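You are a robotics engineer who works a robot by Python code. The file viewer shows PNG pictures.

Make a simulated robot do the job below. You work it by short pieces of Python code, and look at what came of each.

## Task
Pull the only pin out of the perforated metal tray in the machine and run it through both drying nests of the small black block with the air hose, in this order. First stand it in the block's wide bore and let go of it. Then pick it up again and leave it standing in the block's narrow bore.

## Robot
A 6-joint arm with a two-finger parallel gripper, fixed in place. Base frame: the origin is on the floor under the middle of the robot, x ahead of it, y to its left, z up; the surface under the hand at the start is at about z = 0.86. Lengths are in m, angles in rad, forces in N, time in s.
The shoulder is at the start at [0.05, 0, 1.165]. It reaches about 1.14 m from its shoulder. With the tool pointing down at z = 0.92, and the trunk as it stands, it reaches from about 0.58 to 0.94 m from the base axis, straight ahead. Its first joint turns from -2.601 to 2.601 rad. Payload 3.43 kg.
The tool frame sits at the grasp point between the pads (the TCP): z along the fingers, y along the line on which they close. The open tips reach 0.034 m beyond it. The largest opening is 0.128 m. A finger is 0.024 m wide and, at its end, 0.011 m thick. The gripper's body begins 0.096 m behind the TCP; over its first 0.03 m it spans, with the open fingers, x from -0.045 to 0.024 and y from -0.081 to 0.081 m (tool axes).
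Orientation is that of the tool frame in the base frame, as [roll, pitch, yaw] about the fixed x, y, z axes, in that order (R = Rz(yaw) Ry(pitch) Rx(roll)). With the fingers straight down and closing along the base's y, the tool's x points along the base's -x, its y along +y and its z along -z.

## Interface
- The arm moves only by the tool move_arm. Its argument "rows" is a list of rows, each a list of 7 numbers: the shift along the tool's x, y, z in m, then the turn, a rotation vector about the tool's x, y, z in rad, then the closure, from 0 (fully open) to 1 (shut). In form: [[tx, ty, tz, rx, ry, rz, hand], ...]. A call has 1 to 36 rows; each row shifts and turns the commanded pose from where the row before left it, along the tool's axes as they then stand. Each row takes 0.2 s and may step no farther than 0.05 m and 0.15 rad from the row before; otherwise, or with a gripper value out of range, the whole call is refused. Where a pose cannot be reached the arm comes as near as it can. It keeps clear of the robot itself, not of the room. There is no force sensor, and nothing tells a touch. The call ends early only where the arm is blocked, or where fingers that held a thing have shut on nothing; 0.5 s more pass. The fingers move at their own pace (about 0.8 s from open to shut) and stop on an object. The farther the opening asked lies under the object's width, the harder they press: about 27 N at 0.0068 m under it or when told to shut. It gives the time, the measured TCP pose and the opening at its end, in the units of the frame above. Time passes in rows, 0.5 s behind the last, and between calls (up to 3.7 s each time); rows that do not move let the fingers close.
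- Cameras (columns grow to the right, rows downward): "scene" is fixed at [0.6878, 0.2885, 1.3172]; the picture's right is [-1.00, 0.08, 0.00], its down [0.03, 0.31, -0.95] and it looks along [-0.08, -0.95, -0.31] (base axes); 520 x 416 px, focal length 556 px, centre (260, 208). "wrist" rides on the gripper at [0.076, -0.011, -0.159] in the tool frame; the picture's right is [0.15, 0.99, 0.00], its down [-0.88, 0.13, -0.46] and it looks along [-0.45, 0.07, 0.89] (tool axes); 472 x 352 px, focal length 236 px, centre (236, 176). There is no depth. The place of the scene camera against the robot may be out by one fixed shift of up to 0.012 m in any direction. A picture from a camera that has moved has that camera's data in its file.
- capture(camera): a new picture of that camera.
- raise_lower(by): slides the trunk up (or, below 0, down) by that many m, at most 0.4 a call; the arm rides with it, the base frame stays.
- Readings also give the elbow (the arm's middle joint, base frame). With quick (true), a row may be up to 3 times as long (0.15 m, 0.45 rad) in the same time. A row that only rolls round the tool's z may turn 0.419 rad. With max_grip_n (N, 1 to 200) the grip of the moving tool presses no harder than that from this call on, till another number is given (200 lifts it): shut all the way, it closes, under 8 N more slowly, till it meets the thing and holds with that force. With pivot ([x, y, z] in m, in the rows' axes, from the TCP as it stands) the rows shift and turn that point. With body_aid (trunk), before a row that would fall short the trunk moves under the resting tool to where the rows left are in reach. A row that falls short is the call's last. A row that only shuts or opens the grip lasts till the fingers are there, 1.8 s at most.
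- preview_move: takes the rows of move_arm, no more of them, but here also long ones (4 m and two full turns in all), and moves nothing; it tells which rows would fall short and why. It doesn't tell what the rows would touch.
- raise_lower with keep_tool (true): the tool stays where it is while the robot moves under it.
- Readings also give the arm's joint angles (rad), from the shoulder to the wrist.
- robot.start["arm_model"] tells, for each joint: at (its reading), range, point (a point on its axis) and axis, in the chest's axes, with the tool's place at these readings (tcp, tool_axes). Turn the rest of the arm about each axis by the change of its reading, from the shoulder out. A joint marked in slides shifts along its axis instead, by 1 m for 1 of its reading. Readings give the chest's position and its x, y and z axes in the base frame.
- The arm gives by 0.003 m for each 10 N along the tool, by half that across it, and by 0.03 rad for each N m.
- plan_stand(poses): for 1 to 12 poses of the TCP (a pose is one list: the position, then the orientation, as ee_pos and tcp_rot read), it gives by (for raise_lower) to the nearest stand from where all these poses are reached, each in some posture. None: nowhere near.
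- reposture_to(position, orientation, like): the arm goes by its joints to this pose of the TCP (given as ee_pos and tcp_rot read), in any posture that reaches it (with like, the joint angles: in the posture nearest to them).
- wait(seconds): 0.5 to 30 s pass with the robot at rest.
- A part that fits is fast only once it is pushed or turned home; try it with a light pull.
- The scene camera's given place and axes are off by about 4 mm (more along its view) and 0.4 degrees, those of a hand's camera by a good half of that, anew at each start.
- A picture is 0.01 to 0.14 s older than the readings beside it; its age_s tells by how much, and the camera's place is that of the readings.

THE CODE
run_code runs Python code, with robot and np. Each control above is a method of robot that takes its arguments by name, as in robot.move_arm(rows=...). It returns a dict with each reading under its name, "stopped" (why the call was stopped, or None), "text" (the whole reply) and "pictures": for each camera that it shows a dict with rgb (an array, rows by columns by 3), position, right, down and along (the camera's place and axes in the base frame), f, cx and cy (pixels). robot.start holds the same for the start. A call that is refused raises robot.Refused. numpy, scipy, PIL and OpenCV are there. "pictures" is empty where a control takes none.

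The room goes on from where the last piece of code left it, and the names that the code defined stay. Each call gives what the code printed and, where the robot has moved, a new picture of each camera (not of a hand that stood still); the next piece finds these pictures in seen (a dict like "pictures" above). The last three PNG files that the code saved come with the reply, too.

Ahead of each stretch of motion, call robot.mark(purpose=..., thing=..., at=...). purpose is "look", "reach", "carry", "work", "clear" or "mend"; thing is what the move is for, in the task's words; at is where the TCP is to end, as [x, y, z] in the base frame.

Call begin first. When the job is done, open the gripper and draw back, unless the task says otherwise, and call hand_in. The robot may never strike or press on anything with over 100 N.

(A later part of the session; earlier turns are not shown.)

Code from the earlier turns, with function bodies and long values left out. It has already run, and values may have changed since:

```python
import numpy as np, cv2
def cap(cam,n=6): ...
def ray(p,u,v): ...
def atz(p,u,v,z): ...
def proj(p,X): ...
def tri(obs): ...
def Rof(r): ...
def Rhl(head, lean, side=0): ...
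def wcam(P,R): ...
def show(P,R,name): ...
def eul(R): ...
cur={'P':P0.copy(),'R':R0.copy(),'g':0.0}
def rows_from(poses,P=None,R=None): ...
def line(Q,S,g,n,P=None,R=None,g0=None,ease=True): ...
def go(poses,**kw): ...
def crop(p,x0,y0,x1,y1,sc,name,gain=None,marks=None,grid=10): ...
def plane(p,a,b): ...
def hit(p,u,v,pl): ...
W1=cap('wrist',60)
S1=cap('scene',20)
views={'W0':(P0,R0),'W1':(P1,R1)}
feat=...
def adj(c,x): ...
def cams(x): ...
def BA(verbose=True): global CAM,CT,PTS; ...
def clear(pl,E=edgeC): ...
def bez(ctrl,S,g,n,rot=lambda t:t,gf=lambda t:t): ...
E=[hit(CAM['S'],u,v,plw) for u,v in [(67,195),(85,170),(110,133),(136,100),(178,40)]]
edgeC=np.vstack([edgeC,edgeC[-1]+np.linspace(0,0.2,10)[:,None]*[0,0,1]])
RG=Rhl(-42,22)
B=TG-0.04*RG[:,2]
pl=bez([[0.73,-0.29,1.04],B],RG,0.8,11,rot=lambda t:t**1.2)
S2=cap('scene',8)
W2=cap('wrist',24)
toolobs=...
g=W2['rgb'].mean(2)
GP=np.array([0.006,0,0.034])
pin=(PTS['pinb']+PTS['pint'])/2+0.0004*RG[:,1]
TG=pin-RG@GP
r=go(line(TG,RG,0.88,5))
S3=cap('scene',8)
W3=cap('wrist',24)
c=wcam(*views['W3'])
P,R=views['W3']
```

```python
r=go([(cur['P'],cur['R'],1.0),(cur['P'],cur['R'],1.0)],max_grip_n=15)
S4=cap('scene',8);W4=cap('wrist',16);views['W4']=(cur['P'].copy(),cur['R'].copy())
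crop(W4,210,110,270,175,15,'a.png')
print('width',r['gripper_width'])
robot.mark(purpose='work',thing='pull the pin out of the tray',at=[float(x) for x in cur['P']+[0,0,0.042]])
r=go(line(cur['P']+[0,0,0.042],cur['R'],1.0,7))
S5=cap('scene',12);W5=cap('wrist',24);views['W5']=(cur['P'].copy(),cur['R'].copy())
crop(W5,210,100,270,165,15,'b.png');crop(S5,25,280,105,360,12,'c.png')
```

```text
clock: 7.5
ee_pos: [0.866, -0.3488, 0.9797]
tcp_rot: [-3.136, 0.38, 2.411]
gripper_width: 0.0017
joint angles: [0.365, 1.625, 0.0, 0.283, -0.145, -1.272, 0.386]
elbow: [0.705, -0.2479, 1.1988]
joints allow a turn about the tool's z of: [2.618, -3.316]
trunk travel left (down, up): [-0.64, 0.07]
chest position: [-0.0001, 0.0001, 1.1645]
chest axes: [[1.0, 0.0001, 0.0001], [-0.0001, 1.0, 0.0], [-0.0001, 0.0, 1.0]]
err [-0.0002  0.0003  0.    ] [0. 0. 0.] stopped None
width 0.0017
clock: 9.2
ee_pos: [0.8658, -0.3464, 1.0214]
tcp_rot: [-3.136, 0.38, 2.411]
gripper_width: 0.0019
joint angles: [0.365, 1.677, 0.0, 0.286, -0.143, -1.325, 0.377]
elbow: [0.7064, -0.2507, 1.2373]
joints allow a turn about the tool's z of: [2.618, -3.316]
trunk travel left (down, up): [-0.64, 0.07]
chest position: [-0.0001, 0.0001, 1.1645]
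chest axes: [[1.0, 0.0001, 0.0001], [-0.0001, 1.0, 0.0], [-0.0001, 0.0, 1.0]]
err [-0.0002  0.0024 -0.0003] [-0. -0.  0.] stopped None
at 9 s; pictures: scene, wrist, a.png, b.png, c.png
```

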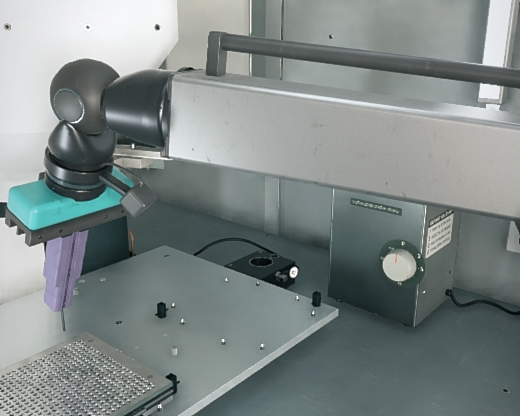

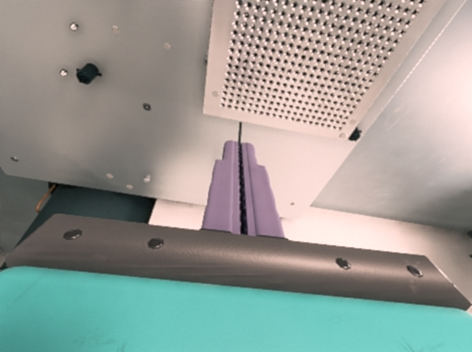

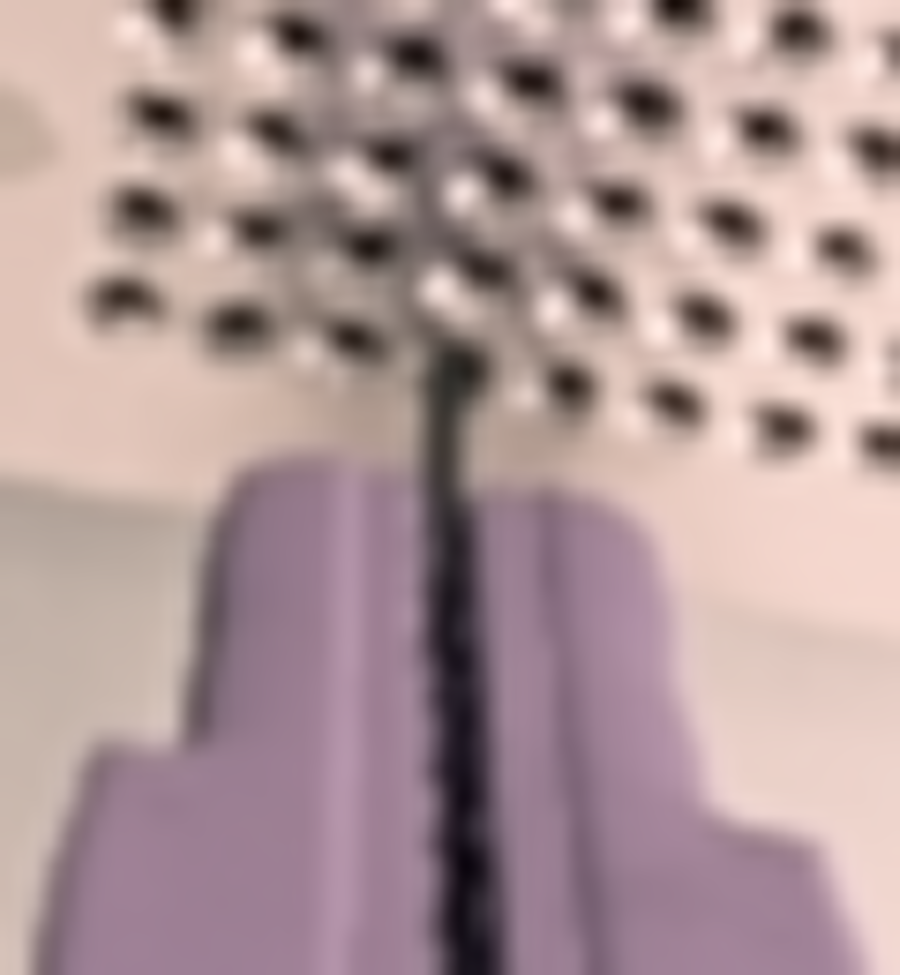

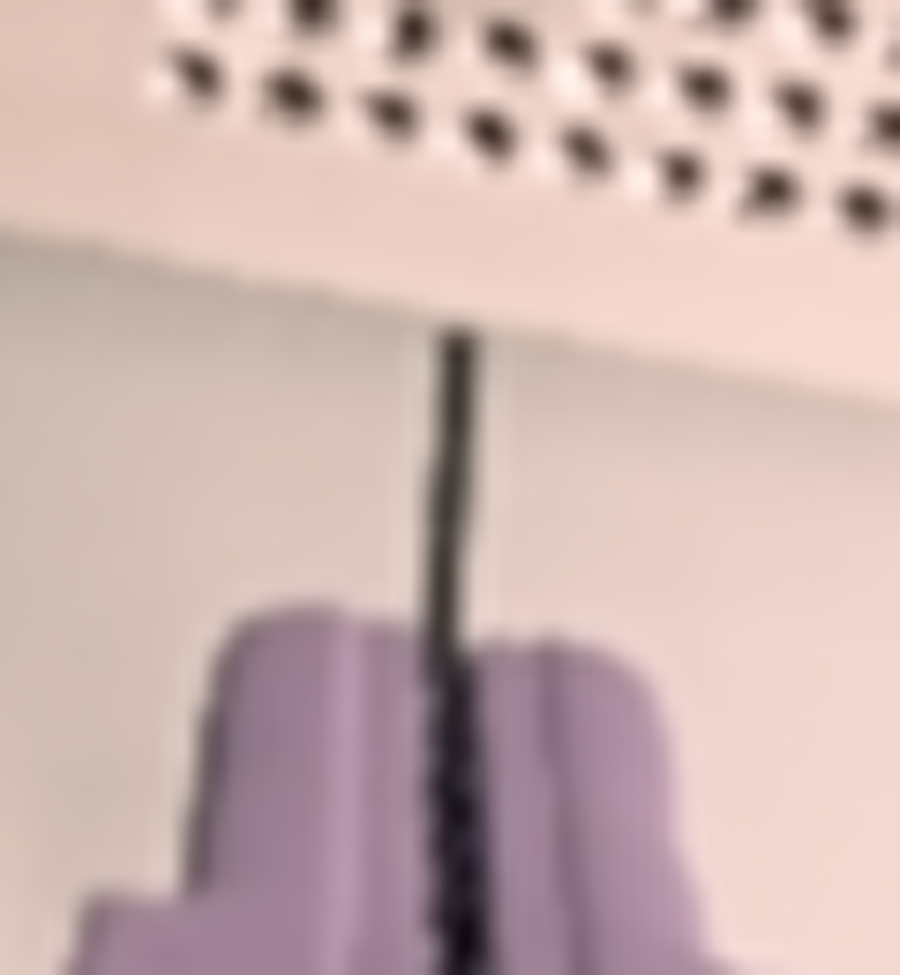

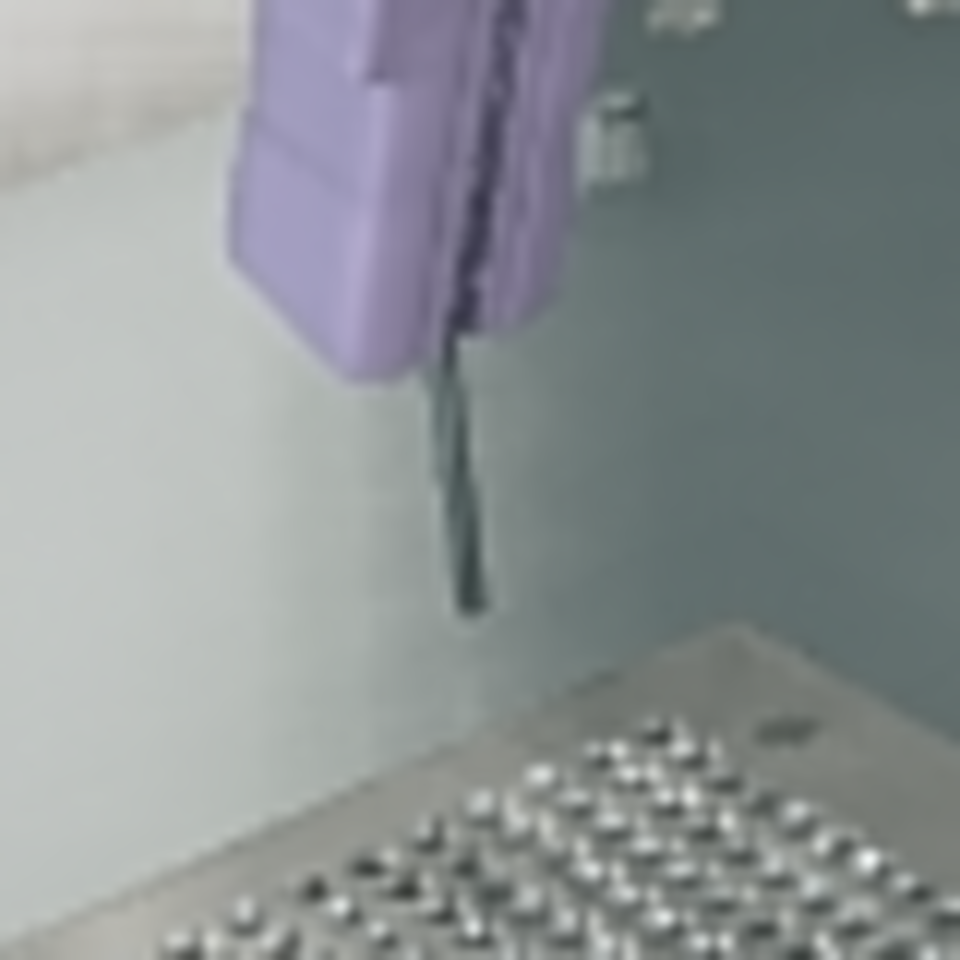

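```python
P,R=views['W5'];c=wcam(P,R)
F,e=tri([(CAM['S'],64.3,330.8),(c,240.5,122.6)]);print(F,e,R.T@(F-P))
n1=plane(CAM['S'],(64.3,330.8),(62.2,312))[1];n2=plane(c,(240.5,122.6),(239.4,141))[1]
d=np.cross(n1,n2);d/=np.linalg.norm(d)*np.sign(d[2]);print('dir',d,R.T@d)
print('length',PTS['pint'][2]+(P[2]-views['W4'][0][2])-F[2])
for k,W in(('W3',W3),('W4',W4),('W5',W5)):
    c=wcam(*views[k]);print(k,{n:np.round(proj(c,PTS[n]),1).tolist() for n in('pinb','tc','s3','s4','s9')})
c=wcam(*views['W5'])
crop(W5,0,0,300,200,4,'a.png',marks=[proj(c,X) for X in PTS.values()])
# bore sizes
for nm,ps in dict(wide=[(249.6,262),(272.8,262)],nar=[(270.6,256.1),(278.6,256.3)]).items():
    print(nm,np.linalg.norm(atz(CAM['S'],*ps[0],0.905)-atz(CAM['S'],*ps[1],0.905)))
print('block corners',[atz(CAM['W1'],u,v,0.905) for u,v in[(48.2,33.7),(122,69.5),(133,27.5)]],atz(CAM['S'],295,261.3,0.905),atz(CAM['S'],294.8,282.8,0.86))
print('cleaner',[atz(CAM['S'],u,v,1.073) for u,v in[(332,182.5),(380.5,168),(464.5,181),(425.5,202)]])
print('wall foot',[atz(CAM['S'],u,v,0.86) for u,v in[(126,191),(220,218),(328,249),(518,307)]])
```

```text
[ 0.8685 -0.3505  0.954 ] [array([-0.2, -0.1]), array([-0.1, -0.3])] [ 0.0206 -0.0009  0.0644]
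dir [-0.0161  0.0257  0.9995] [-0.3437  0.0031 -0.9391]
length 0.05455786879987379
W3 {'pinb': [241.1, 133.0], 'tc': [196.5, 138.1], 's3': [37.2, 91.3], 's4': [44.7, 41.6], 's9': [134.1, 127.7]}
W4 {'pinb': [240.9, 133.2], 'tc': [196.4, 138.3], 's3': [37.3, 91.6], 's4': [44.8, 42.1], 's9': [134.1, 128.0]}
W5 {'pinb': [240.9, 108.7], 'tc': [201.6, 113.9], 's3': [61.3, 72.1], 's4': [71.5, 26.3], 's9': [145.4, 106.8]}
wide 0.04271162210768425
nar 0.015113952288554167
block corners [array([ 0.5931, -0.7175,  0.905 ]), array([ 0.6636, -0.6462,  0.905 ]), array([ 0.6038, -0.5865,  0.905 ])] [ 0.5324 -0.6564  0.905 ] [ 0.5315 -0.6594  0.86  ]
cleaner [array([ 0.4842, -0.5874,  1.073 ]), array([ 0.3756, -0.6795,  1.073 ]), array([ 0.2633, -0.578 ,  1.073 ]), array([ 0.3711, -0.4683,  1.073 ])]
wall foot [array([ 0.938 , -1.3227,  0.86  ]), array([ 0.6655, -1.0506,  0.86  ]), array([ 0.4356, -0.8212,  0.86  ]), array([ 0.1646, -0.5321,  0.86  ])]
at 9 s; pictures: a.png
```

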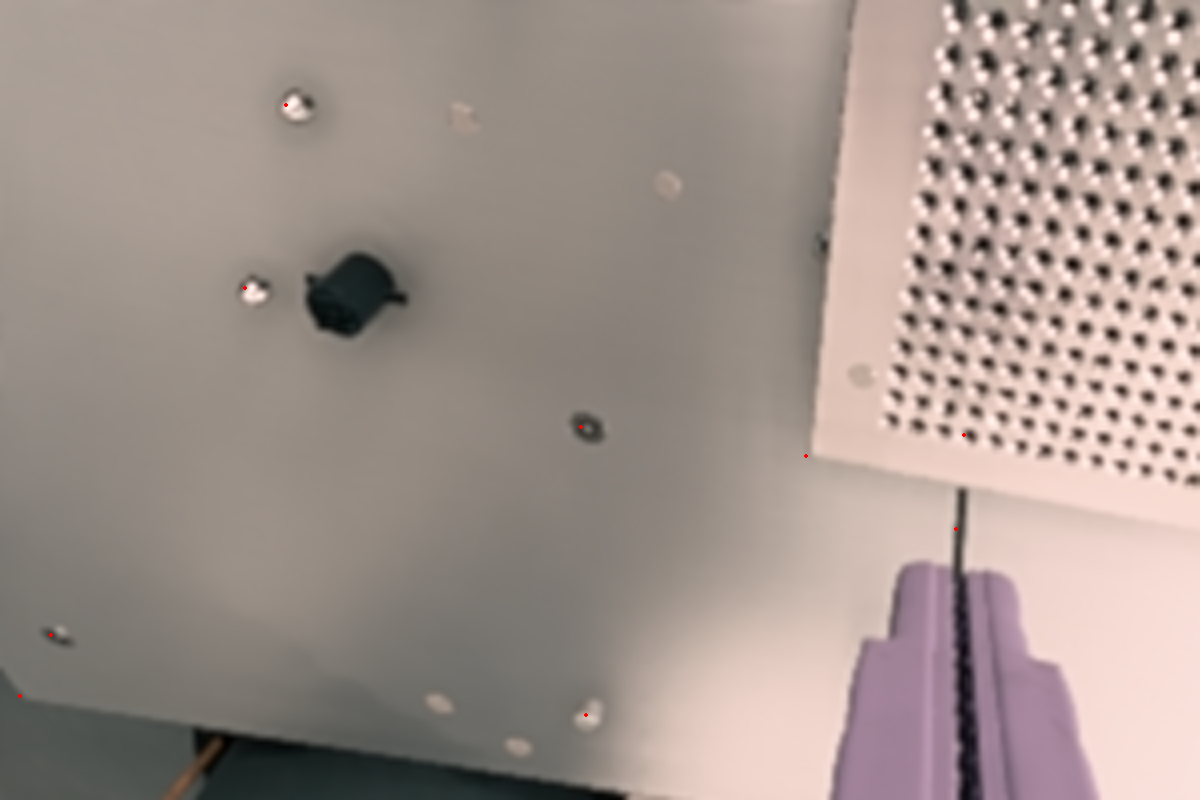

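```python
FT=np.array([0.0206,-0.0003,0.0644]);DT=np.array([-0.355,0,-0.935]);DT/=np.linalg.norm(DT)
pu=(np.array([0.8085,-0.4536,1.187]),np.cross([0.133,0.0248,0],[0,0,1]))
nose=hit(CAM['S'],178,40,pu);print(nose)
t=np.linspace(0,1,20)[:,None]
edgeP=np.vstack([E[0]+t*(pu[0]-E[0]),pu[0]+t*(nose-pu[0]),nose+t*[0,0,0.2],E[0]+t*(np.array([0.7513,-0.8265,1.0648])-E[0]),np.array([0.7513,-0.8265,1.0648])+t*np.array([-0.148,0.009,0.131]),np.array([0.6037,-0.8172,1.196])+t*[0,0,0.2]])
CL=np.array([[0.4842,-0.5874,1.073],[0.3756,-0.6795,1.073],[0.2633,-0.578,1.073],[0.3711,-0.4683,1.073]])
clE=np.vstack([CL[i]+t*(CL[(i+1)%4]-CL[i]) for i in range(4)]+[CL[0]-t*[0,0,0.2]])
hand=np.array([[x,y,z] for x in(-.055,0,.03) for y in(-.081,0,.081) for z in(-.096,-.16)]+[[x,y,z] for x in(.06,.105) for y in(-.03,.01) for z in(-.15,-.2)])
def hclear(pl,E_): return np.array([np.linalg.norm((P+hand@R.T)[:,None]-E_[None],axis=2).min() for P,R,g in pl])
RW=Rhl(-135,21)
H=np.array([*PTS['wide'][:2],0.945])-RW@FT
pl=bez([[0.66,-0.28,1.015],[0.60,-0.50,1.015],H],RW,1.0,17)
print(H);print(clear(pl,edgeC),clear(pl,edgeP),clear(pl,clE),hclear(pl,edgeP),hclear(pl,clE),sep='\n')
rr=np.array(rows_from(pl));print(np.linalg.norm(rr[:,:3],axis=1).max(),np.linalg.norm(rr[:,3:6],axis=1).max())
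print(robot.preview_move(rows=rows_from(pl+[(H-[0,0,0.08],RW,1)]))['text'])
c=wcam(H,RW);print(proj(c,PTS['wide']),proj(c,PTS['wide']-[0,0,0.03]),proj(c,PTS['nar']),c['position'])
```

```text
[ 0.7185 -0.4704  1.2994]
[ 0.5975 -0.6572  1.0125]
[0.0914 0.0929 0.0931 0.0912 0.0878 0.0838 0.08   0.0798 0.0864 0.0997
 0.1181 0.1392 0.1611 0.1822 0.2005 0.2143 0.2235]
[0.1523 0.1585 0.1659 0.1738 0.1806 0.185  0.1835 0.1719 0.1516 0.1273
 0.1063 0.0939 0.0942 0.1052 0.1211 0.1346 0.1437]
[0.3545 0.3562 0.357  0.3557 0.3507 0.3308 0.2945 0.2568 0.2198 0.1855
 0.1563 0.1342 0.1212 0.1174 0.1206 0.127  0.1331]
[0.0619 0.0763 0.0958 0.1182 0.1264 0.1271 0.1068 0.0851 0.0714 0.0806
 0.0914 0.0992 0.1086 0.0968 0.0987 0.1084 0.099 ]
[0.3546 0.3477 0.336  0.3134 0.2867 0.2561 0.2232 0.1905 0.16   0.133
 0.1099 0.0908 0.0759 0.0665 0.0641 0.0664 0.0702]
0.03826232386382023 0.12643882096834286
every row is in reach
[242.4467  99.7871] [243.3448  86.034 ] [235.1321 127.084 ] [ 0.6788 -0.558   1.132 ]
at 9 s; pictures: scene, wrist
```

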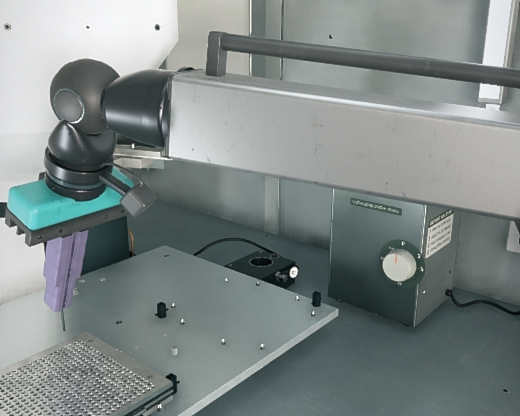

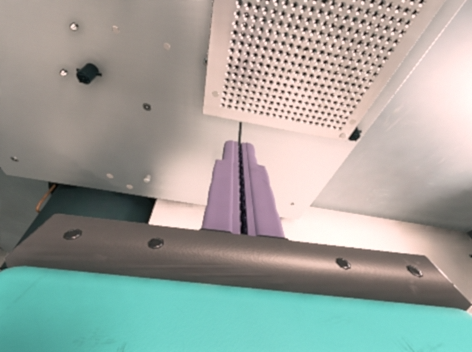

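```python
robot.mark(purpose='carry',thing='pin to the wide bore of the black block',at=[float(x) for x in H-[0,0,0.07]])
r=go(pl)
S6=cap('scene',12);W6=cap('wrist',50);views['W6']=(cur['P'].copy(),cur['R'].copy())
c=wcam(*views['W6'])
crop(W6,0,0,472,352,3,'a.png',marks=[proj(c,X) for X in PTS.values()]);crop(W6,205,70,280,150,12,'b.png',gain=(0,110));crop(S6,225,195,305,290,10,'c.png')
```

```text
clock: 13.1
ee_pos: [0.5971, -0.6573, 1.0121]
tcp_rot: [-3.141, 0.368, 0.787]
gripper_width: 0.0019
joint angles: [0.773, 1.662, 0.0, 0.335, -0.37, -1.658, 1.546]
elbow: [0.5877, -0.5293, 1.2354]
joints allow a turn about the tool's z of: [1.396, -4.538]
trunk travel left (down, up): [-0.64, 0.07]
chest position: [-0.0002, 0.0001, 1.1645]
chest axes: [[1.0, 0.0001, 0.0001], [-0.0001, 1.0, 0.0], [-0.0001, 0.0, 1.0]]
err [-0.0004 -0.0001 -0.0004] [-0.0007  0.0014  0.0014] stopped None
at 13 s; pictures: scene, wrist, a.png, b.png, c.png
```

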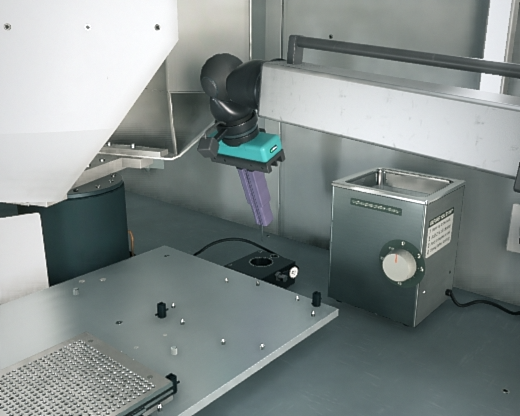

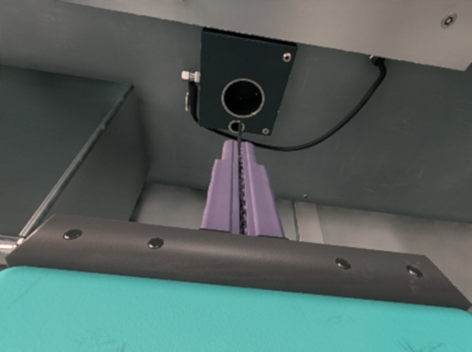

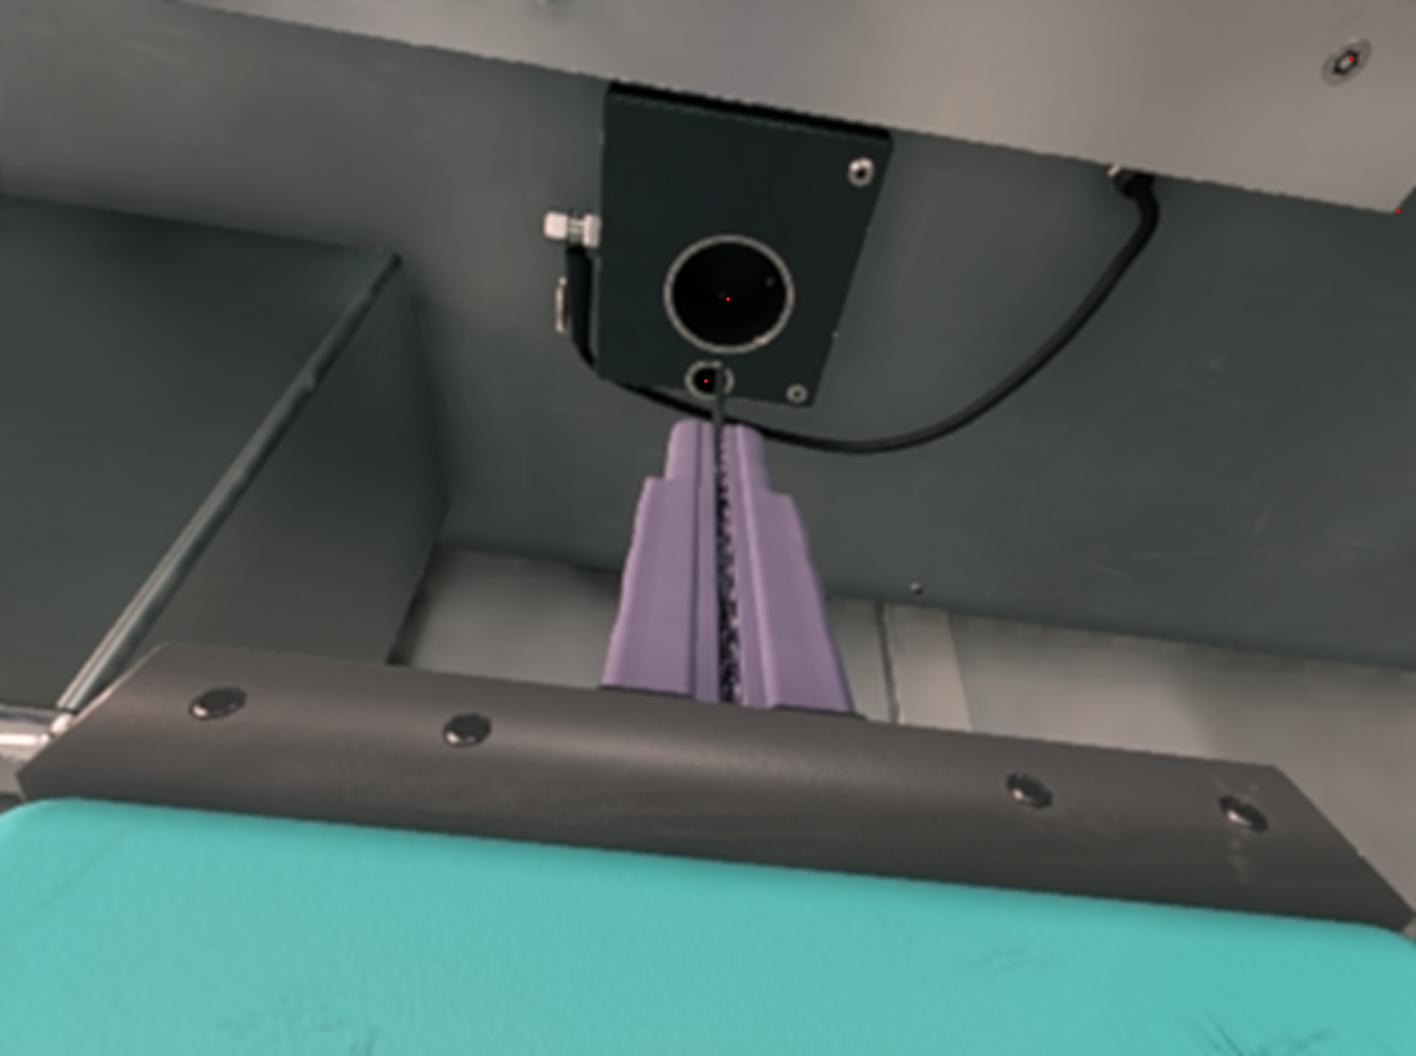

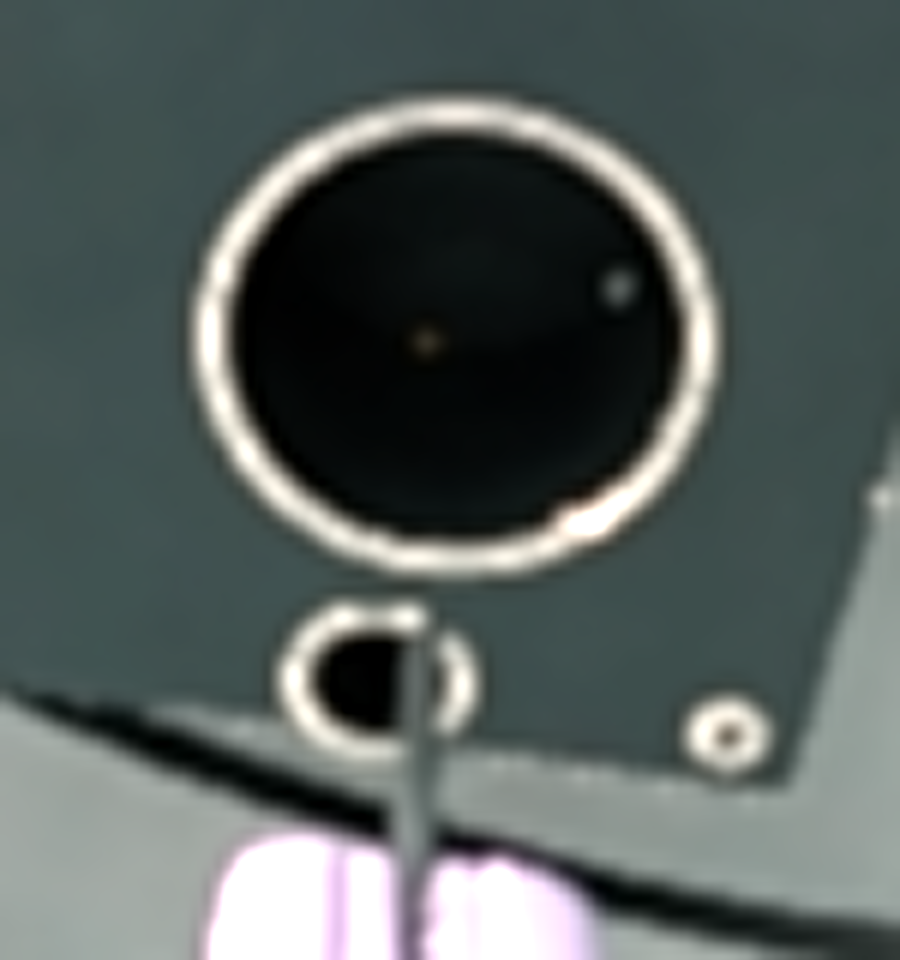

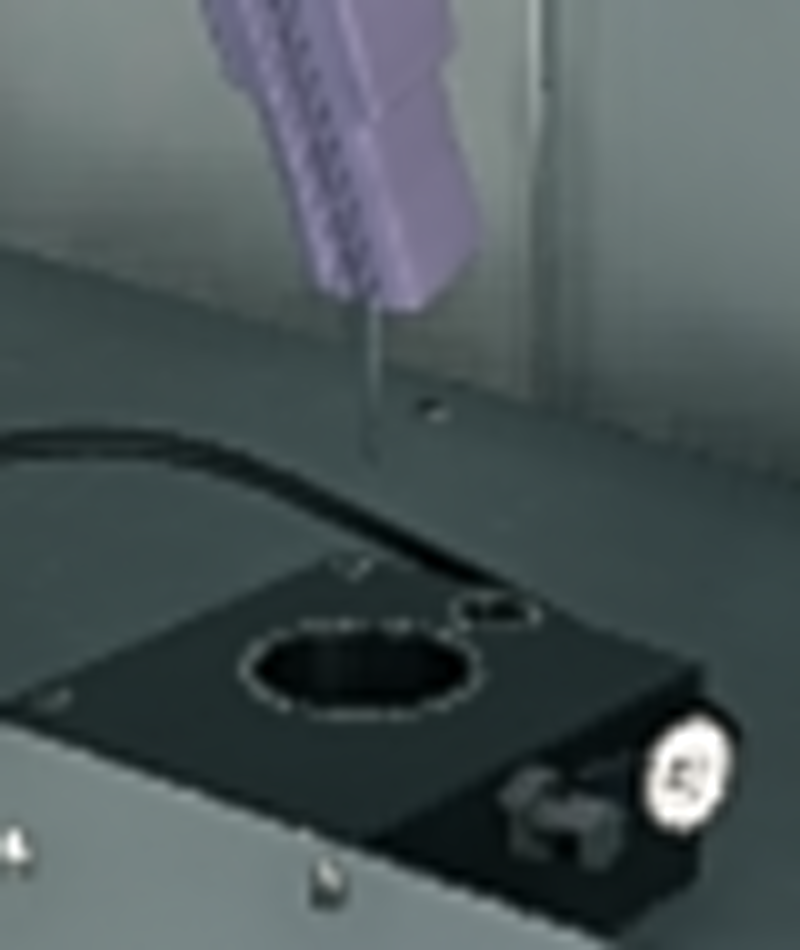

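```python
W6b=cap('wrist',200);W6['rgb']=(W6['rgb']*50+W6b['rgb']*200)/250
crop(W6,218,74,268,124,18,'a.png',gain=(0,14))
g=W6['rgb'].mean(2);np.set_printoptions(linewidth=250)
print(np.round(g[80:118,226:262:2],1))
```

```text
[[ 31.9  31.2  29.8  51.7  83.5 101.1  76.   64.6  67.2  67.2  69.9  94.   93.3  61.1  31.4  29.   30.   30. ]
 [ 31.8  29.7  52.9  86.7  92.8  70.2  38.6  19.2  15.4  18.2  29.5  58.2  77.4  91.4  61.9  30.2  29.4  30. ]
 [ 30.9  39.   94.5  92.9  56.   22.2   6.9   5.5   6.7   7.4   6.8  12.7  36.3  76.8  95.2  54.   28.   29.9]
 [ 30.   72.  108.3  61.2  11.2   3.3   5.4   7.4   8.1   8.7   7.8   6.8   7.6  36.8  87.6  87.7  36.8  29.5]
 [ 43.4 102.4  75.2  20.4   1.7   4.8   6.    7.1   7.2   8.    8.    8.3   6.6   6.6  49.9  96.3  66.6  28.7]
 [ 73.5 100.6  29.6   2.1   3.9   5.    5.8   6.3   6.4   7.2   7.5   8.    7.3   5.4  13.7  71.8  95.6  37.5]
 [ 98.1  69.    2.8   3.6   4.6   4.8   5.5   5.8   6.2   6.8   6.9   7.3   7.2   7.    4.6  33.5 100.7  64.6]
 [103.7  30.3   1.2   3.7   4.6   4.9   5.5   5.6   6.2   6.6   6.7   7.1   7.    7.2   6.6   6.6  77.7  93.4]
 [ 86.    3.2   2.2   3.4   3.9   4.6   5.8   5.8   6.2   6.6   6.6   6.9   7.1   7.    6.6   3.5  42.5 103.4]
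 [ 54.9   0.    2.2   2.9   3.4   4.2   5.3   6.    6.1   6.9   6.6   6.7   6.6   6.6   6.    5.   13.8  88.8]
 [ 24.1   0.2   1.9   2.4   3.    4.    4.9   6.3   7.1   7.8   7.    6.5   6.1   5.9   5.4   4.8   1.7  72.7]
 [  2.9   0.8   1.6   2.    2.7   4.    5.1   6.7   7.6   8.1   7.2   6.9   5.8   5.4   4.5   4.2   1.3  51.4]
 [  0.    1.    1.5   2.1   2.9   4.2   5.3   6.8   7.3   7.7   7.1   7.1   5.9   4.9   3.6  16.9   3.8  29.6]
 [  0.    1.    1.1   2.2   2.9   4.1   5.2   6.2   6.9   6.9   6.9   6.9   5.7   5.2   4.   35.7   7.6  14.9]
 [  0.1   1.    0.8   1.6   2.8   3.8   5.    5.5   6.1   6.    6.3   6.2   5.6   5.3   4.1  36.2   5.    6.7]
 [  0.4   0.9   0.7   1.1   2.1   3.5   4.5   4.8   5.5   5.5   5.5   5.7   5.1   4.9   3.3  17.4   3.2   3.2]
 [  0.6   1.1   0.8   1.    1.3   3.1   3.8   4.    4.7   5.3   5.3   5.2   4.6   4.    2.6   3.3   4.    2. ]
 [  1.2   1.3   0.9   1.    1.1   1.9   3.1  11.4   4.7   4.8   4.9   4.4   3.8   2.5   2.6   3.4   4.7   2.2]
 [  1.3   1.6   1.1   1.1   1.4   1.6   2.   20.5   5.7   3.7   3.9   3.2   2.3   2.    2.7   3.8   5.1   2.6]
 [  1.3   1.8   1.3   1.3   1.7   1.7   1.5  10.5   2.6   2.1   2.2   2.    1.8   2.    2.7   3.9   5.5   3.1]
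 [  1.6   2.3   1.7   1.7   1.7   1.8   1.7   2.    2.    1.8   1.7   1.8   1.9   2.1   3.    4.4   6.1   4.8]
 [  1.8   2.7   2.    1.8   1.8   1.8   1.9   2.2   2.4   2.    1.9   1.9   2.    2.2   3.5   4.8   6.5   7.2]
 [  1.1   3.3   2.3   1.9   1.8   1.7   2.3   2.4   2.4   2.2   2.    1.9   2.2   2.5   3.7   5.2   6.8  10.3]
 [  1.1   3.5   2.7   2.1   2.    1.8   2.4   2.4   2.4   2.4   2.2   2.3   2.5   2.8   4.    5.9   6.7  22.2]
 [  6.2   3.4   2.9   2.5   2.2   2.2   2.4   2.5   2.6   2.7   2.7   2.6   2.9   3.5   4.6   6.9   6.8  49.3]
 [ 23.8   2.9   3.4   2.9   2.5   2.5   2.6   2.8   3.1   3.3   3.4   3.2   3.4   3.9   5.5   8.    6.7  74. ]
 [ 53.9   1.6   3.5   3.3   2.8   2.6   2.6   2.9   3.4   3.6   3.5   3.6   4.    4.7   6.4   8.7   8.9  84.2]
 [ 83.3   3.1   3.4   3.6   3.4   3.1   3.    3.    3.3   3.6   3.7   4.    4.7   5.9   8.1   8.6  27.1  99. ]
 [100.5  24.8   2.1   4.    4.1   3.8   3.6   3.6   3.5   3.8   4.3   4.9   6.2   7.7   9.3   7.5  61.6 104.2]
 [ 97.5  61.3   2.2   3.9   5.    4.6   4.6   4.4   4.    4.4   5.3   6.1   7.7   9.3   8.8  21.9  97.   79.8]
 [ 76.1  95.8  24.9   2.4   5.6   5.5   5.6   5.2   4.9   5.5   6.3   7.6   9.1   8.3  12.3  72.7 112.2  48.3]
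 [ 46.  104.2  65.5  13.4   4.6   6.4   7.    6.4   6.1   6.9   7.5   9.4   9.3  16.6  48.6 120.3  92.3  30.8]
 [ 30.9  76.4  94.9  48.2   7.3   4.9   7.4   7.6   7.4   8.3   8.7   9.2  11.5  70.6 116.2 119.3  51.7  28.7]
 [ 31.5  41.5  84.2  85.8  42.5  13.9   5.6   6.4   6.8   7.7   7.4  10.7  32.1 117.3 156.9  80.3  28.5  30.5]
 [ 32.5  30.8  49.9  97.   83.3  62.7  21.9  16.9  14.3  13.8  19.2  43.3  77.3 108.6 108.3  39.7  29.4  31.2]
 [ 32.8  32.4  30.9  65.2  93.2 100.8  72.3  69.6  59.4  58.6  70.4  85.7 107.5  76.8  42.8  28.6  30.9  31.5]
 [ 32.8  32.9  31.9  34.5  59.1  83.  105.4 106.7  94.6  94.  105.4  97.2  76.8  43.   28.9  31.   31.2  31.6]
 [ 32.8  33.   32.9  31.8  31.1  45.1  70.7  74.1  74.7  72.6  70.9  61.6  36.6  29.7  31.2  31.5  31.4  31.5]]
at 13 s; pictures: a.png
```

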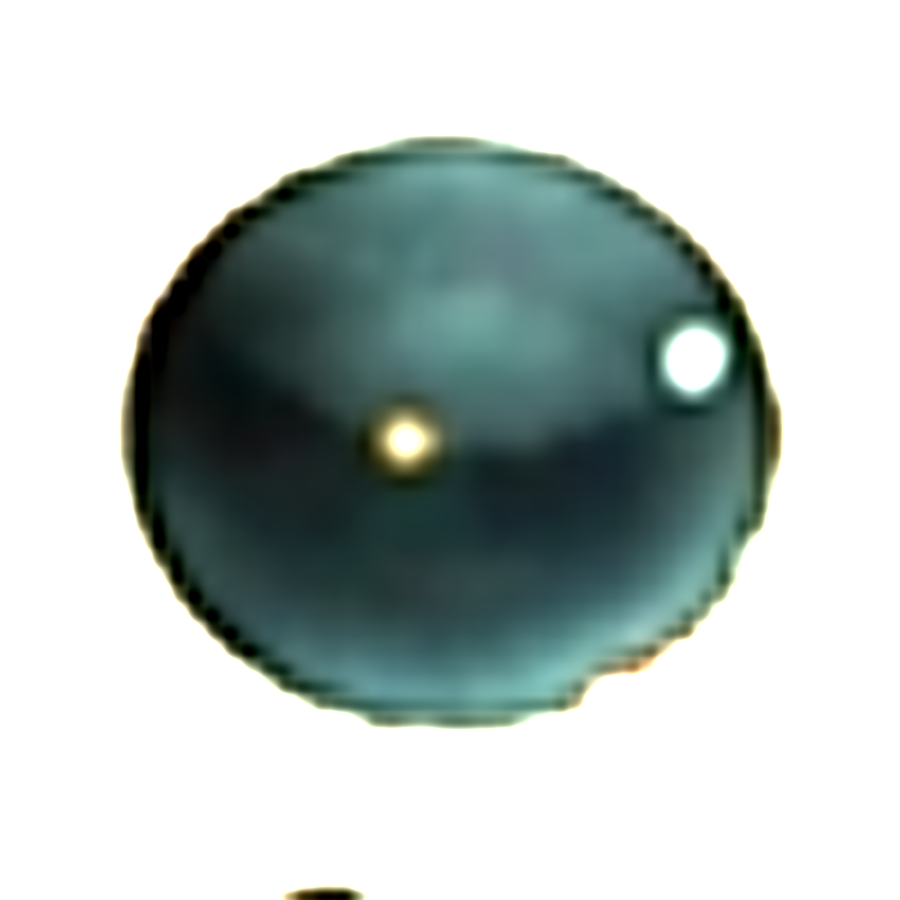

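```python
from scipy.ndimage import map_coordinates, gaussian_filter
from scipy.optimize import minimize
def projN(c,X):
    d=np.asarray(X)-c['position'];z=d@c['along'];return np.c_[c['cx']+c['f']*(d@c['right'])/z,c['cy']+c['f']*(d@c['down'])/z]
def circ(C,r,n=90):
    a=np.linspace(0,2*np.pi,n,endpoint=False);return np.array(C)+r*np.c_[np.cos(a),np.sin(a),0*a]
def samp(g,uv): return map_coordinates(g,[uv[:,1]-.5,uv[:,0]-.5],order=3)
def fitring(img,c,C,r):
    g=gaussian_filter(img['rgb'].mean(2),0.5)
    f=lambda x:-samp(g,projN(c,circ([C[0]+x[0]/1e3,C[1]+x[1]/1e3,C[2]],r+x[2]/1e3))).mean()
    o=minimize(f,[0,0,0],method='Nelder-Mead',options=dict(initial_simplex=np.vstack([np.zeros(3),np.eye(3)*0.7])));x=o.x/1e3
    Cn=np.array([C[0]+x[0],C[1]+x[1],C[2]]);return Cn,r+x[2],proj(c,Cn)
c6=wcam(*views['W6'])
for n,r0 in(('wide',0.0205),('nar',0.0075)):
    for k,img,c in(('S',S1,CAM['S']),('W1',W1,CAM['W1']),('W6',W6,c6)):
        o=fitring(img,c,PTS[n],r0);print(n,k,o);feat[n][k]=tuple(o[2])
feat['s10']['W6']=(448.8,20.7);feat['pfc']['W6']=(465.3,70.3)
feat['b1']={'S':(260.3,251.6),'W1':(53.3,33.1),'W6':(265.6,131.2)}
feat['b2']={'S':(230,264.8),'W1':(116.2,64),'W6':(287,57.3)}
feat['b3']={'W1':(122,69.5),'W6':(297,48.5)}
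feat['b4']={'W1':(48.2,33.7),'W6':(270.9,135.7)}
feat['b5']={'S':(295.2,261.3),'W6':(198.7,125.5)}
feat['fs']={'S':(268.2,235.8),'W6':(305.6,196.2)}
feat['cl0']={'S':(332,182.5),'W6':(19,247)}
del feat['cl0']
BA()
c6=CAM['W6'];Cw,rw,_=fitring(W6,c6,PTS['wide'],0.0205);print(Cw,rw)
mk=[]
for dep in(0,0.03,0.04): mk+=list(projN(c6,circ(Cw-[0,0,dep],rw-0.0012,60)))
crop(W6,218,74,268,124,18,'a.png',gain=(0,10),marks=mk)
```

```text
wide S (array([ 0.5944, -0.661 ,  0.9042]), np.float64(0.021934239874126446), array([261.279 , 261.8487]))
wide W1 (array([ 0.5959, -0.6603,  0.9042]), np.float64(0.02165572255729956), array([83.2307, 29.4242]))
wide W6 (array([ 0.5949, -0.6595,  0.9042]), np.float64(0.02159262905894845), array([242.885 ,  99.3097]))
nar S (array([ 0.5679, -0.6802,  0.9065]), np.float64(0.008064824090835651), array([274.4657, 256.2224]))
nar W1 (array([ 0.568 , -0.6827,  0.9065]), np.float64(0.008265755673042621), array([51.9026, 11.8743]))
nar W6 (array([ 0.5688, -0.6828,  0.9065]), np.float64(0.008117690384921336), array([236.4725, 127.0402]))
scene [-0.0123 -0.0064 -0.0055 -0.0085  0.     -0.0026] wrist [ 0.0003  0.0002  0.0011  0.0021 -0.004   0.0045] cost 22.002106192127087
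post [ 0.5243 -0.4833  0.9155] [0.0007 0.001  0.0009] {'S': [-0.1, -0.1], 'W0': [0.1, -0.2]}
cl1 [ 0.3709 -0.4696  1.0725] [0.0006 0.0006 0.0008] {'S': [-0.2, -0.1], 'W0': [0.1, -0.1]}
cl2 [ 0.2643 -0.5748  1.0734] [0.0005 0.0005 0.001 ] {'S': [0.4, 0.1], 'W0': [-0.1, 0.2]}
screw [ 0.3012 -0.3137  0.8575] [0.001  0.001  0.0011] {'S': [-0.3, -0.0], 'W0': [0.3, -0.4]}
stud0 [ 0.535  -0.4516  0.9079] [0.0007 0.001  0.0009] {'S': [-0.0, -0.0], 'W0': [0.0, -0.0]}
pinb [ 0.8696 -0.352   0.9281] [0.0006 0.0007 0.0009] {'S': [0.0, -0.1], 'W1': [-0.2, -0.1], 'W2': [0.1, -0.1]}
pint [ 0.8693 -0.3519  0.9669] [0.0006 0.0007 0.0008] {'S': [0.1, -0.1], 'W1': [-0.1, -0.0], 'W2': [0.1, -0.0]}
wide [ 0.5951 -0.6593  0.9048] [0.0004 0.0006 0.0008] {'S': [-0.2, -0.1], 'W1': [0.0, -0.1], 'W6': [-0.0, 0.0]}
nar [ 0.568  -0.6836  0.9049] [0.0004 0.0006 0.0008] {'S': [-0.2, -0.1], 'W1': [0.0, -0.1], 'W6': [-0.0, 0.0]}
pfc [ 0.777  -0.7529  0.9064] [0.0005 0.001  0.001 ] {'S': [0.3, -0.1], 'W1': [0.1, -0.2], 'W2': [0.2, 0.3], 'W6': [-0.0, -0.0]}
tc [ 0.8524 -0.3905  0.9286] [0.0005 0.0007 0.0009] {'S': [-0.0, 0.1], 'W1': [-0.0, 0.5], 'W2': [-0.1, -0.1]}
s1 [ 0.6092 -0.5593  0.9093] [0.0005 0.0008 0.0009] {'S': [0.0, 0.0], 'W1': [-0.0, 0.0]}
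s2 [ 0.6612 -0.576   0.9093] [0.0006 0.0009 0.001 ] {'S': [-0.0, -0.0], 'W1': [0.0, -0.0]}
s3 [ 0.7442 -0.4924  0.9094] [0.0004 0.0008 0.0008] {'S': [0.2, 0.2], 'W1': [0.0, 0.1], 'W2': [-0.0, 0.1]}
s4 [ 0.7283 -0.4414  0.9087] [0.0003 0.0007 0.0009] {'S': [-0.1, 0.3], 'W1': [-0.1, 0.4], 'W2': [-0.1, -0.1]}
s5 [ 0.6702 -0.3839  0.9079] [0.0005 0.0006 0.0007] {'S': [0.0, 0.0], 'W1': [-0.0, 0.1]}
s6 [ 0.6185 -0.3679  0.9075] [0.0005 0.0005 0.0007] {'S': [-0.0, -0.0], 'W1': [0.0, -0.0]}
s7 [ 0.7349 -0.3641  0.9097] [0.0006 0.0007 0.0008] {'S': [0.1, 0.1], 'W1': [-0.1, 0.2]}
s8 [ 0.9038 -0.5511  0.9105] [0.0008 0.0013 0.0012] {'S': [0.0, 0.1], 'W1': [-0.1, 0.5], 'W2': [-0.0, -0.2]}
s9 [ 0.8199 -0.453   0.9057] [0.0005 0.0008 0.0009] {'S': [0.3, 0.0], 'W1': [-0.1, 0.0], 'W2': [0.2, 0.1]}
s10 [ 0.7691 -0.6986  0.9061] [0.0004 0.0008 0.0009] {'S': [0.2, -0.0], 'W1': [-0.5, 0.1], 'W2': [0.0, -0.4], 'W6': [0.1, -0.1]}
b1 [ 0.5927 -0.7079  0.9053] [0.0004 0.0007 0.0009] {'S': [-0.2, -0.1], 'W1': [0.0, -0.1], 'W6': [-0.0, 0.0]}
b2 [ 0.6527 -0.6487  0.905 ] [0.0004 0.0006 0.001 ] {'S': [-0.0, 0.2], 'W1': [0.2, 0.2], 'W6': [-0.1, 0.2]}
b3 [ 0.6635 -0.6472  0.9045] [0.0004 0.0007 0.0012] {'W1': [-0.5, 0.0], 'W6': [-0.0, -0.2]}
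b4 [ 0.5935 -0.7189  0.9031] [0.0005 0.0008 0.001 ] {'W1': [0.1, -0.1], 'W6': [0.0, 0.1]}
b5 [ 0.5324 -0.6566  0.9043] [0.0007 0.0008 0.0011] {'S': [-0.2, 0.1], 'W6': [-0.1, 0.1]}
fs [ 0.558  -0.9036  0.8628] [0.0011 0.0033 0.0022] {'S': [-0.1, 0.0], 'W6': [-0.0, 0.1]}
[0.012, -0.0641, 0.034] W W0 [ 0.6 -0.6]
[-0.012, -0.0641, 0.034] W W0 [0.2 0.5]
[0.012, 0.0641, 0.034] W W0 [-0.5 -1.1]
[-0.012, 0.0641, 0.034] W W0 [-0.8  0.6]
[0.012, 0.0751, 0.034] S W1 [0.4 0.4]
[-0.012, 0.0751, 0.034] S W1 [-0.6 -0.8]
[0, 0.0751, 0.034] S W0 [ 0.7 -0.3]
[0, -0.0641, 0.034] S W0 [ 0.4 -0.3]
[0.012, -0.0131, 0.034] W W2 [2.1 0.4]
[0.012, 0.0131, 0.034] W W2 [ 0.1 -0.7]
[0.012, -0.0131, 0.034] S W2 [0.4 0.2]
[-0.012, -0.0131, 0.034] S W2 [-0.5 -0.8]
[0.012, 0.0241, 0.034] S W2 [0.5 0.5]
[-0.012, 0.0241, 0.034] S W2 [-0.4 -0.6]
[ 0.5951 -0.6593  0.9048] 0.02154895482024839
at 13 s; pictures: a.png
```

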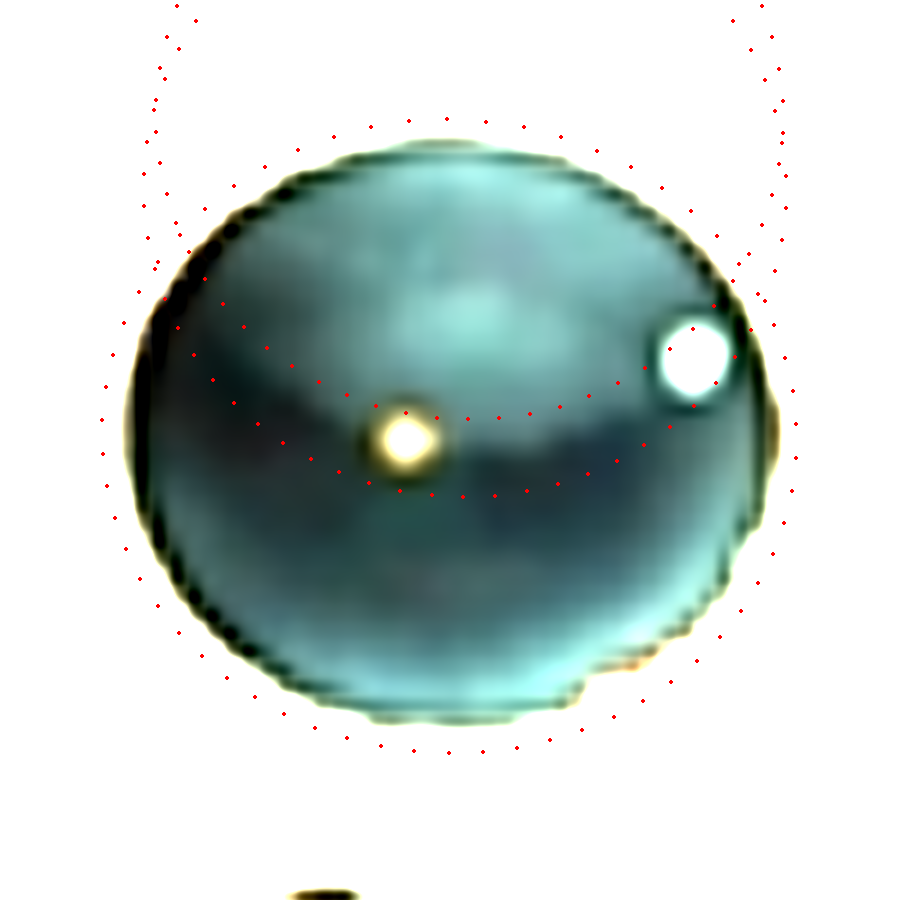

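```python
def cylhit(c,u,v,C,r):
    o,d=ray(c,u,v);a=d[:2]@d[:2];q=o[:2]-C[:2];b=q@d[:2];t=(-b+np.sqrt(b*b-a*(q@q-r*r)))/a;return o+t*d
for r_ in(0.0195,0.02,0.0205):print(r_,[round(Cw[2]-cylhit(c6,u,v,Cw,r_)[2],4) for u,v in[(240.55,98.4),(256.55,94),(246.5,99.3),(251,97.8),(235,96.3)]])
# foot predicted if the pin did not turn in the grip
c3=wcam(*views['W3']);hb=atz(c3,240.4,134.3,PTS['pinb'][2]);ht=atz(c3,238.4,164.0,PTS['pint'][2]);print(hb,ht)
for dep in(0.015,0.016,0.017):print(dep,proj(c3,hb-[0,0,dep]))
g=W5['rgb'].mean(2);print(np.round(g[117:128,237:244]))
print('S5');a=S5['rgb'].mean(2);print(np.round(a[311:334,58:70]))
print('S6');a=S6['rgb'].mean(2)-S5['rgb'].mean(2)*np.median(S6['rgb'][225:245,250:258])/np.median(S5['rgb'][225:245,250:258]);print(np.round(a[224:245,258:267]))
for k in('W5','W6'):
    P,R=views[k]
    for ang in(19,21,23):
        D=np.array([-np.sin(np.radians(ang)),0,-np.cos(np.radians(ang))]);p0=proj(CAM['S'],P+R@FT);p1=proj(CAM['S'],P+R@(FT+0.03*D));print(k,ang,p0,p1,(p0[0]-p1[0])/(p0[1]-p1[1]))
```

```text
0.0195 [np.float64(0.0351), np.float64(0.0336), np.float64(0.0334), np.float64(0.0339), np.float64(0.035)]
0.02 [np.float64(0.036), np.float64(0.0349), np.float64(0.0342), np.float64(0.0348), np.float64(0.036)]
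0.0205 [np.float64(0.0368), np.float64(0.0362), np.float64(0.0351), np.float64(0.0358), np.float64(0.0369)]
[ 0.8707 -0.3534  0.9281] [ 0.8698 -0.3526  0.9669]
0.015 [241.1206 124.3116]
0.016 [241.1672 123.6762]
0.017 [241.2136 123.0445]
[[215. 215. 215. 215. 215. 215. 215.]
 [217. 217. 217. 217. 216. 216. 216.]
 [214. 216. 218. 219. 219. 219. 218.]
 [199. 204. 209. 211. 214. 217. 217.]
 [185. 185. 176. 170. 182. 200. 206.]
 [187. 176. 130.  97. 125. 173. 189.]
 [193. 182. 113.  57. 104. 170. 188.]
 [197. 187. 116.  57. 109. 176. 191.]
 [199. 187. 114.  57. 113. 181. 195.]
 [200. 183. 109.  56. 118. 188. 199.]
 [201. 182. 108.  57. 121. 192. 202.]]
S5
[[142. 151. 126. 112.  93. 124. 138. 137. 134. 132. 130. 127.]
 [161. 160. 140. 110. 101. 110. 134. 134. 132. 132. 131. 128.]
 [160. 158. 155. 112. 110. 103. 137. 139. 134. 133. 133. 129.]
 [157. 157. 158. 111. 114.  98. 140. 139. 135. 133. 132. 130.]
 [158. 156. 156. 113. 115.  87. 141. 140. 135. 134. 132. 129.]
 [158. 156. 155. 119. 114.  84. 143. 140. 136. 135. 133. 128.]
 [156. 156. 156. 128. 114.  81. 145. 142. 138. 133. 132. 127.]
 [156. 156. 156. 128. 111.  75. 136. 139. 136. 133. 130. 126.]
 [159. 157. 154. 126. 105.  81. 129. 139. 136. 132. 129. 124.]
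 [160. 157. 156. 143. 102.  85. 112. 140. 137. 132. 128. 125.]
 [161. 157. 157. 158. 102.  89. 102. 140. 137. 132. 129. 125.]
 [159. 155. 155. 158. 101.  92.  96. 138. 135. 131. 131. 126.]
 [156. 154. 155. 156. 111.  94.  86. 140. 135. 131. 130. 127.]
 [156. 154. 153. 155. 116.  94.  82. 141. 137. 132. 130. 128.]
 [156. 152. 151. 154. 125.  94.  77. 142. 138. 133. 132. 129.]
 [156. 153. 152. 154. 129.  90.  71. 142. 140. 133. 132. 129.]
 [157. 155. 153. 154. 132.  85.  70. 132. 140. 133. 131. 127.]
 [157. 155. 152. 155. 142.  82.  71. 120. 138. 134. 130. 127.]
 [159. 157. 154. 154. 148.  81.  73. 113. 139. 135. 129. 126.]
 [161. 158. 154. 155. 155.  91.  76. 106. 139. 136. 128. 126.]
 [159. 156. 153. 152. 153. 131. 120. 137. 134. 130. 127. 126.]
 [158. 155. 152. 150. 150. 151. 145. 138. 133. 130. 129. 126.]
 [157. 154. 152. 149. 146. 146. 141. 137. 135. 132. 130. 127.]]
S6
[[ 10.  28.   5.   2.  22.  36.  43.  46.  50.]
 [ -2.  -5. -11.  -3.  38.  28.  40.  43.  50.]
 [ -3. -13. -11.  -6.  23.   0.   2.  -3.  -2.]
 [  1.  -8.  -6.   1.  28.  -1.  -7.  -6.  -4.]
 [ -0.  -5.  -8.   0.  22.   4.  -6.  -7.  -5.]
 [  3.   1.  -6.   3.  22.   4.  -5.  -2.  -2.]
 [  4.   5.   2.  10.  34.   7.  -2.  -3.  -2.]
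 [  3.   4.   2.   9.  31.   2.  -2.  -2.  -1.]
 [  2.   3.   1.   6.  23.  -0.  -3.  -4.  -1.]
 [  2.   2.   0.   2.  14.  -1.  -2.  -2.  -1.]
 [  1.   2.  -0.  -0.  10.  -1.  -1.  -1.  -1.]
 [  1.   2.   0.  -3.   3.  -1.  -1.  -2.  -1.]
 [ -0.  -1.  -0.  -6.  -3.  -2.  -1.  -1.  -0.]
 [ -2.  -1.  -1.  -7.  -7.  -2.  -0.  -1.  -2.]
 [ -1.  -2.  -1.  -8.  -2.  -1.  -2.  -1.  -1.]
 [ -1.  -2.  -2. -10.  -6.  -2.  -3.  -2.  -1.]
 [ -2.  -1.  -1. -11. -11.  -2.  -2.  -2.  -2.]
 [ -2.  -2.  -2.  -3.  -8.  -2.  -2.  -3.  -2.]
 [ -3.  -2.  -2.   1.  -0.  -1.  -3.  -2.  -2.]
 [ -3.  -2.  -2.  -1.   0.  -2.  -3.  -2.  -1.]
 [ -2.  -0.  -1.  -1.  -1.  -3.  -2.  -2.  -2.]]
W5 19 [ 63.6089 330.9037] [ 61.5543 309.7698] 0.09722039001492722
W5 21 [ 63.6089 330.9037] [ 61.0489 309.5001] 0.11960499351521241
W5 23 [ 63.6089 330.9037] [ 60.5477 309.2573] 0.14142148490148246
W6 19 [261.5938 241.4462] [261.2014 226.0878] 0.025547949400892653
W6 21 [261.5938 241.4462] [261.5744 225.9281] 0.001248674574864388
W6 23 [261.5938 241.4462] [261.9469 225.7877] -0.022548713193828084
at 13 s; pictures: none, as the robot has not moved
```

```python
DT=np.array([-np.sin(np.radians(21)),0,-np.cos(np.radians(21))])
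TW=np.array([0.5954,-0.6593,0.8697])-cur['R']@FT
robot.mark(purpose='carry',thing='pin into the wide bore of the black block',at=[float(x) for x in TW])
Pn=cur['P'];Rn=cur['R']
fr=[0.08,0.24,0.44,0.63,0.78,0.89,0.955,0.985,1.0]
r=go([(Pn+(TW-Pn)*f,Rn,1.0) for f in fr])
S7=cap('scene',12);W7=cap('wrist',60);views['W7']=(cur['P'].copy(),cur['R'].copy())
c=wcam(*views['W7']);print(fitring(W7,c,PTS['wide'],0.0215))
crop(W7,205,105,280,175,13,'a.png',gain=(0,140));crop(W7,215,110,270,155,16,'b.png',gain=(0,30));crop(S7,230,225,300,285,12,'c.png',gain=(0,160))
```

```text
clock: 15.1
ee_pos: [0.5983, -0.6567, 0.9386]
tcp_rot: [-3.141, 0.368, 0.788]
gripper_width: 0.0019
joint angles: [0.771, 1.574, 0.0, 0.332, -0.368, -1.578, 1.58]
elbow: [0.5911, -0.5242, 1.1701]
joints allow a turn about the tool's z of: [1.396, -4.538]
trunk travel left (down, up): [-0.64, 0.07]
chest position: [-0.0001, 0.0001, 1.1645]
chest axes: [[1.0, 0.0001, 0.0001], [-0.0001, 1.0, 0.0], [-0.0001, 0.0, 1.0]]
err [-0.0001  0.      0.0014] [-0.    -0.     0.001] stopped None
(array([ 0.5944, -0.6601,  0.9048]), np.float64(0.021609611503723022), array([239.2504, 146.8436]))
at 15 s; pictures: scene, wrist, a.png, b.png, c.png
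```

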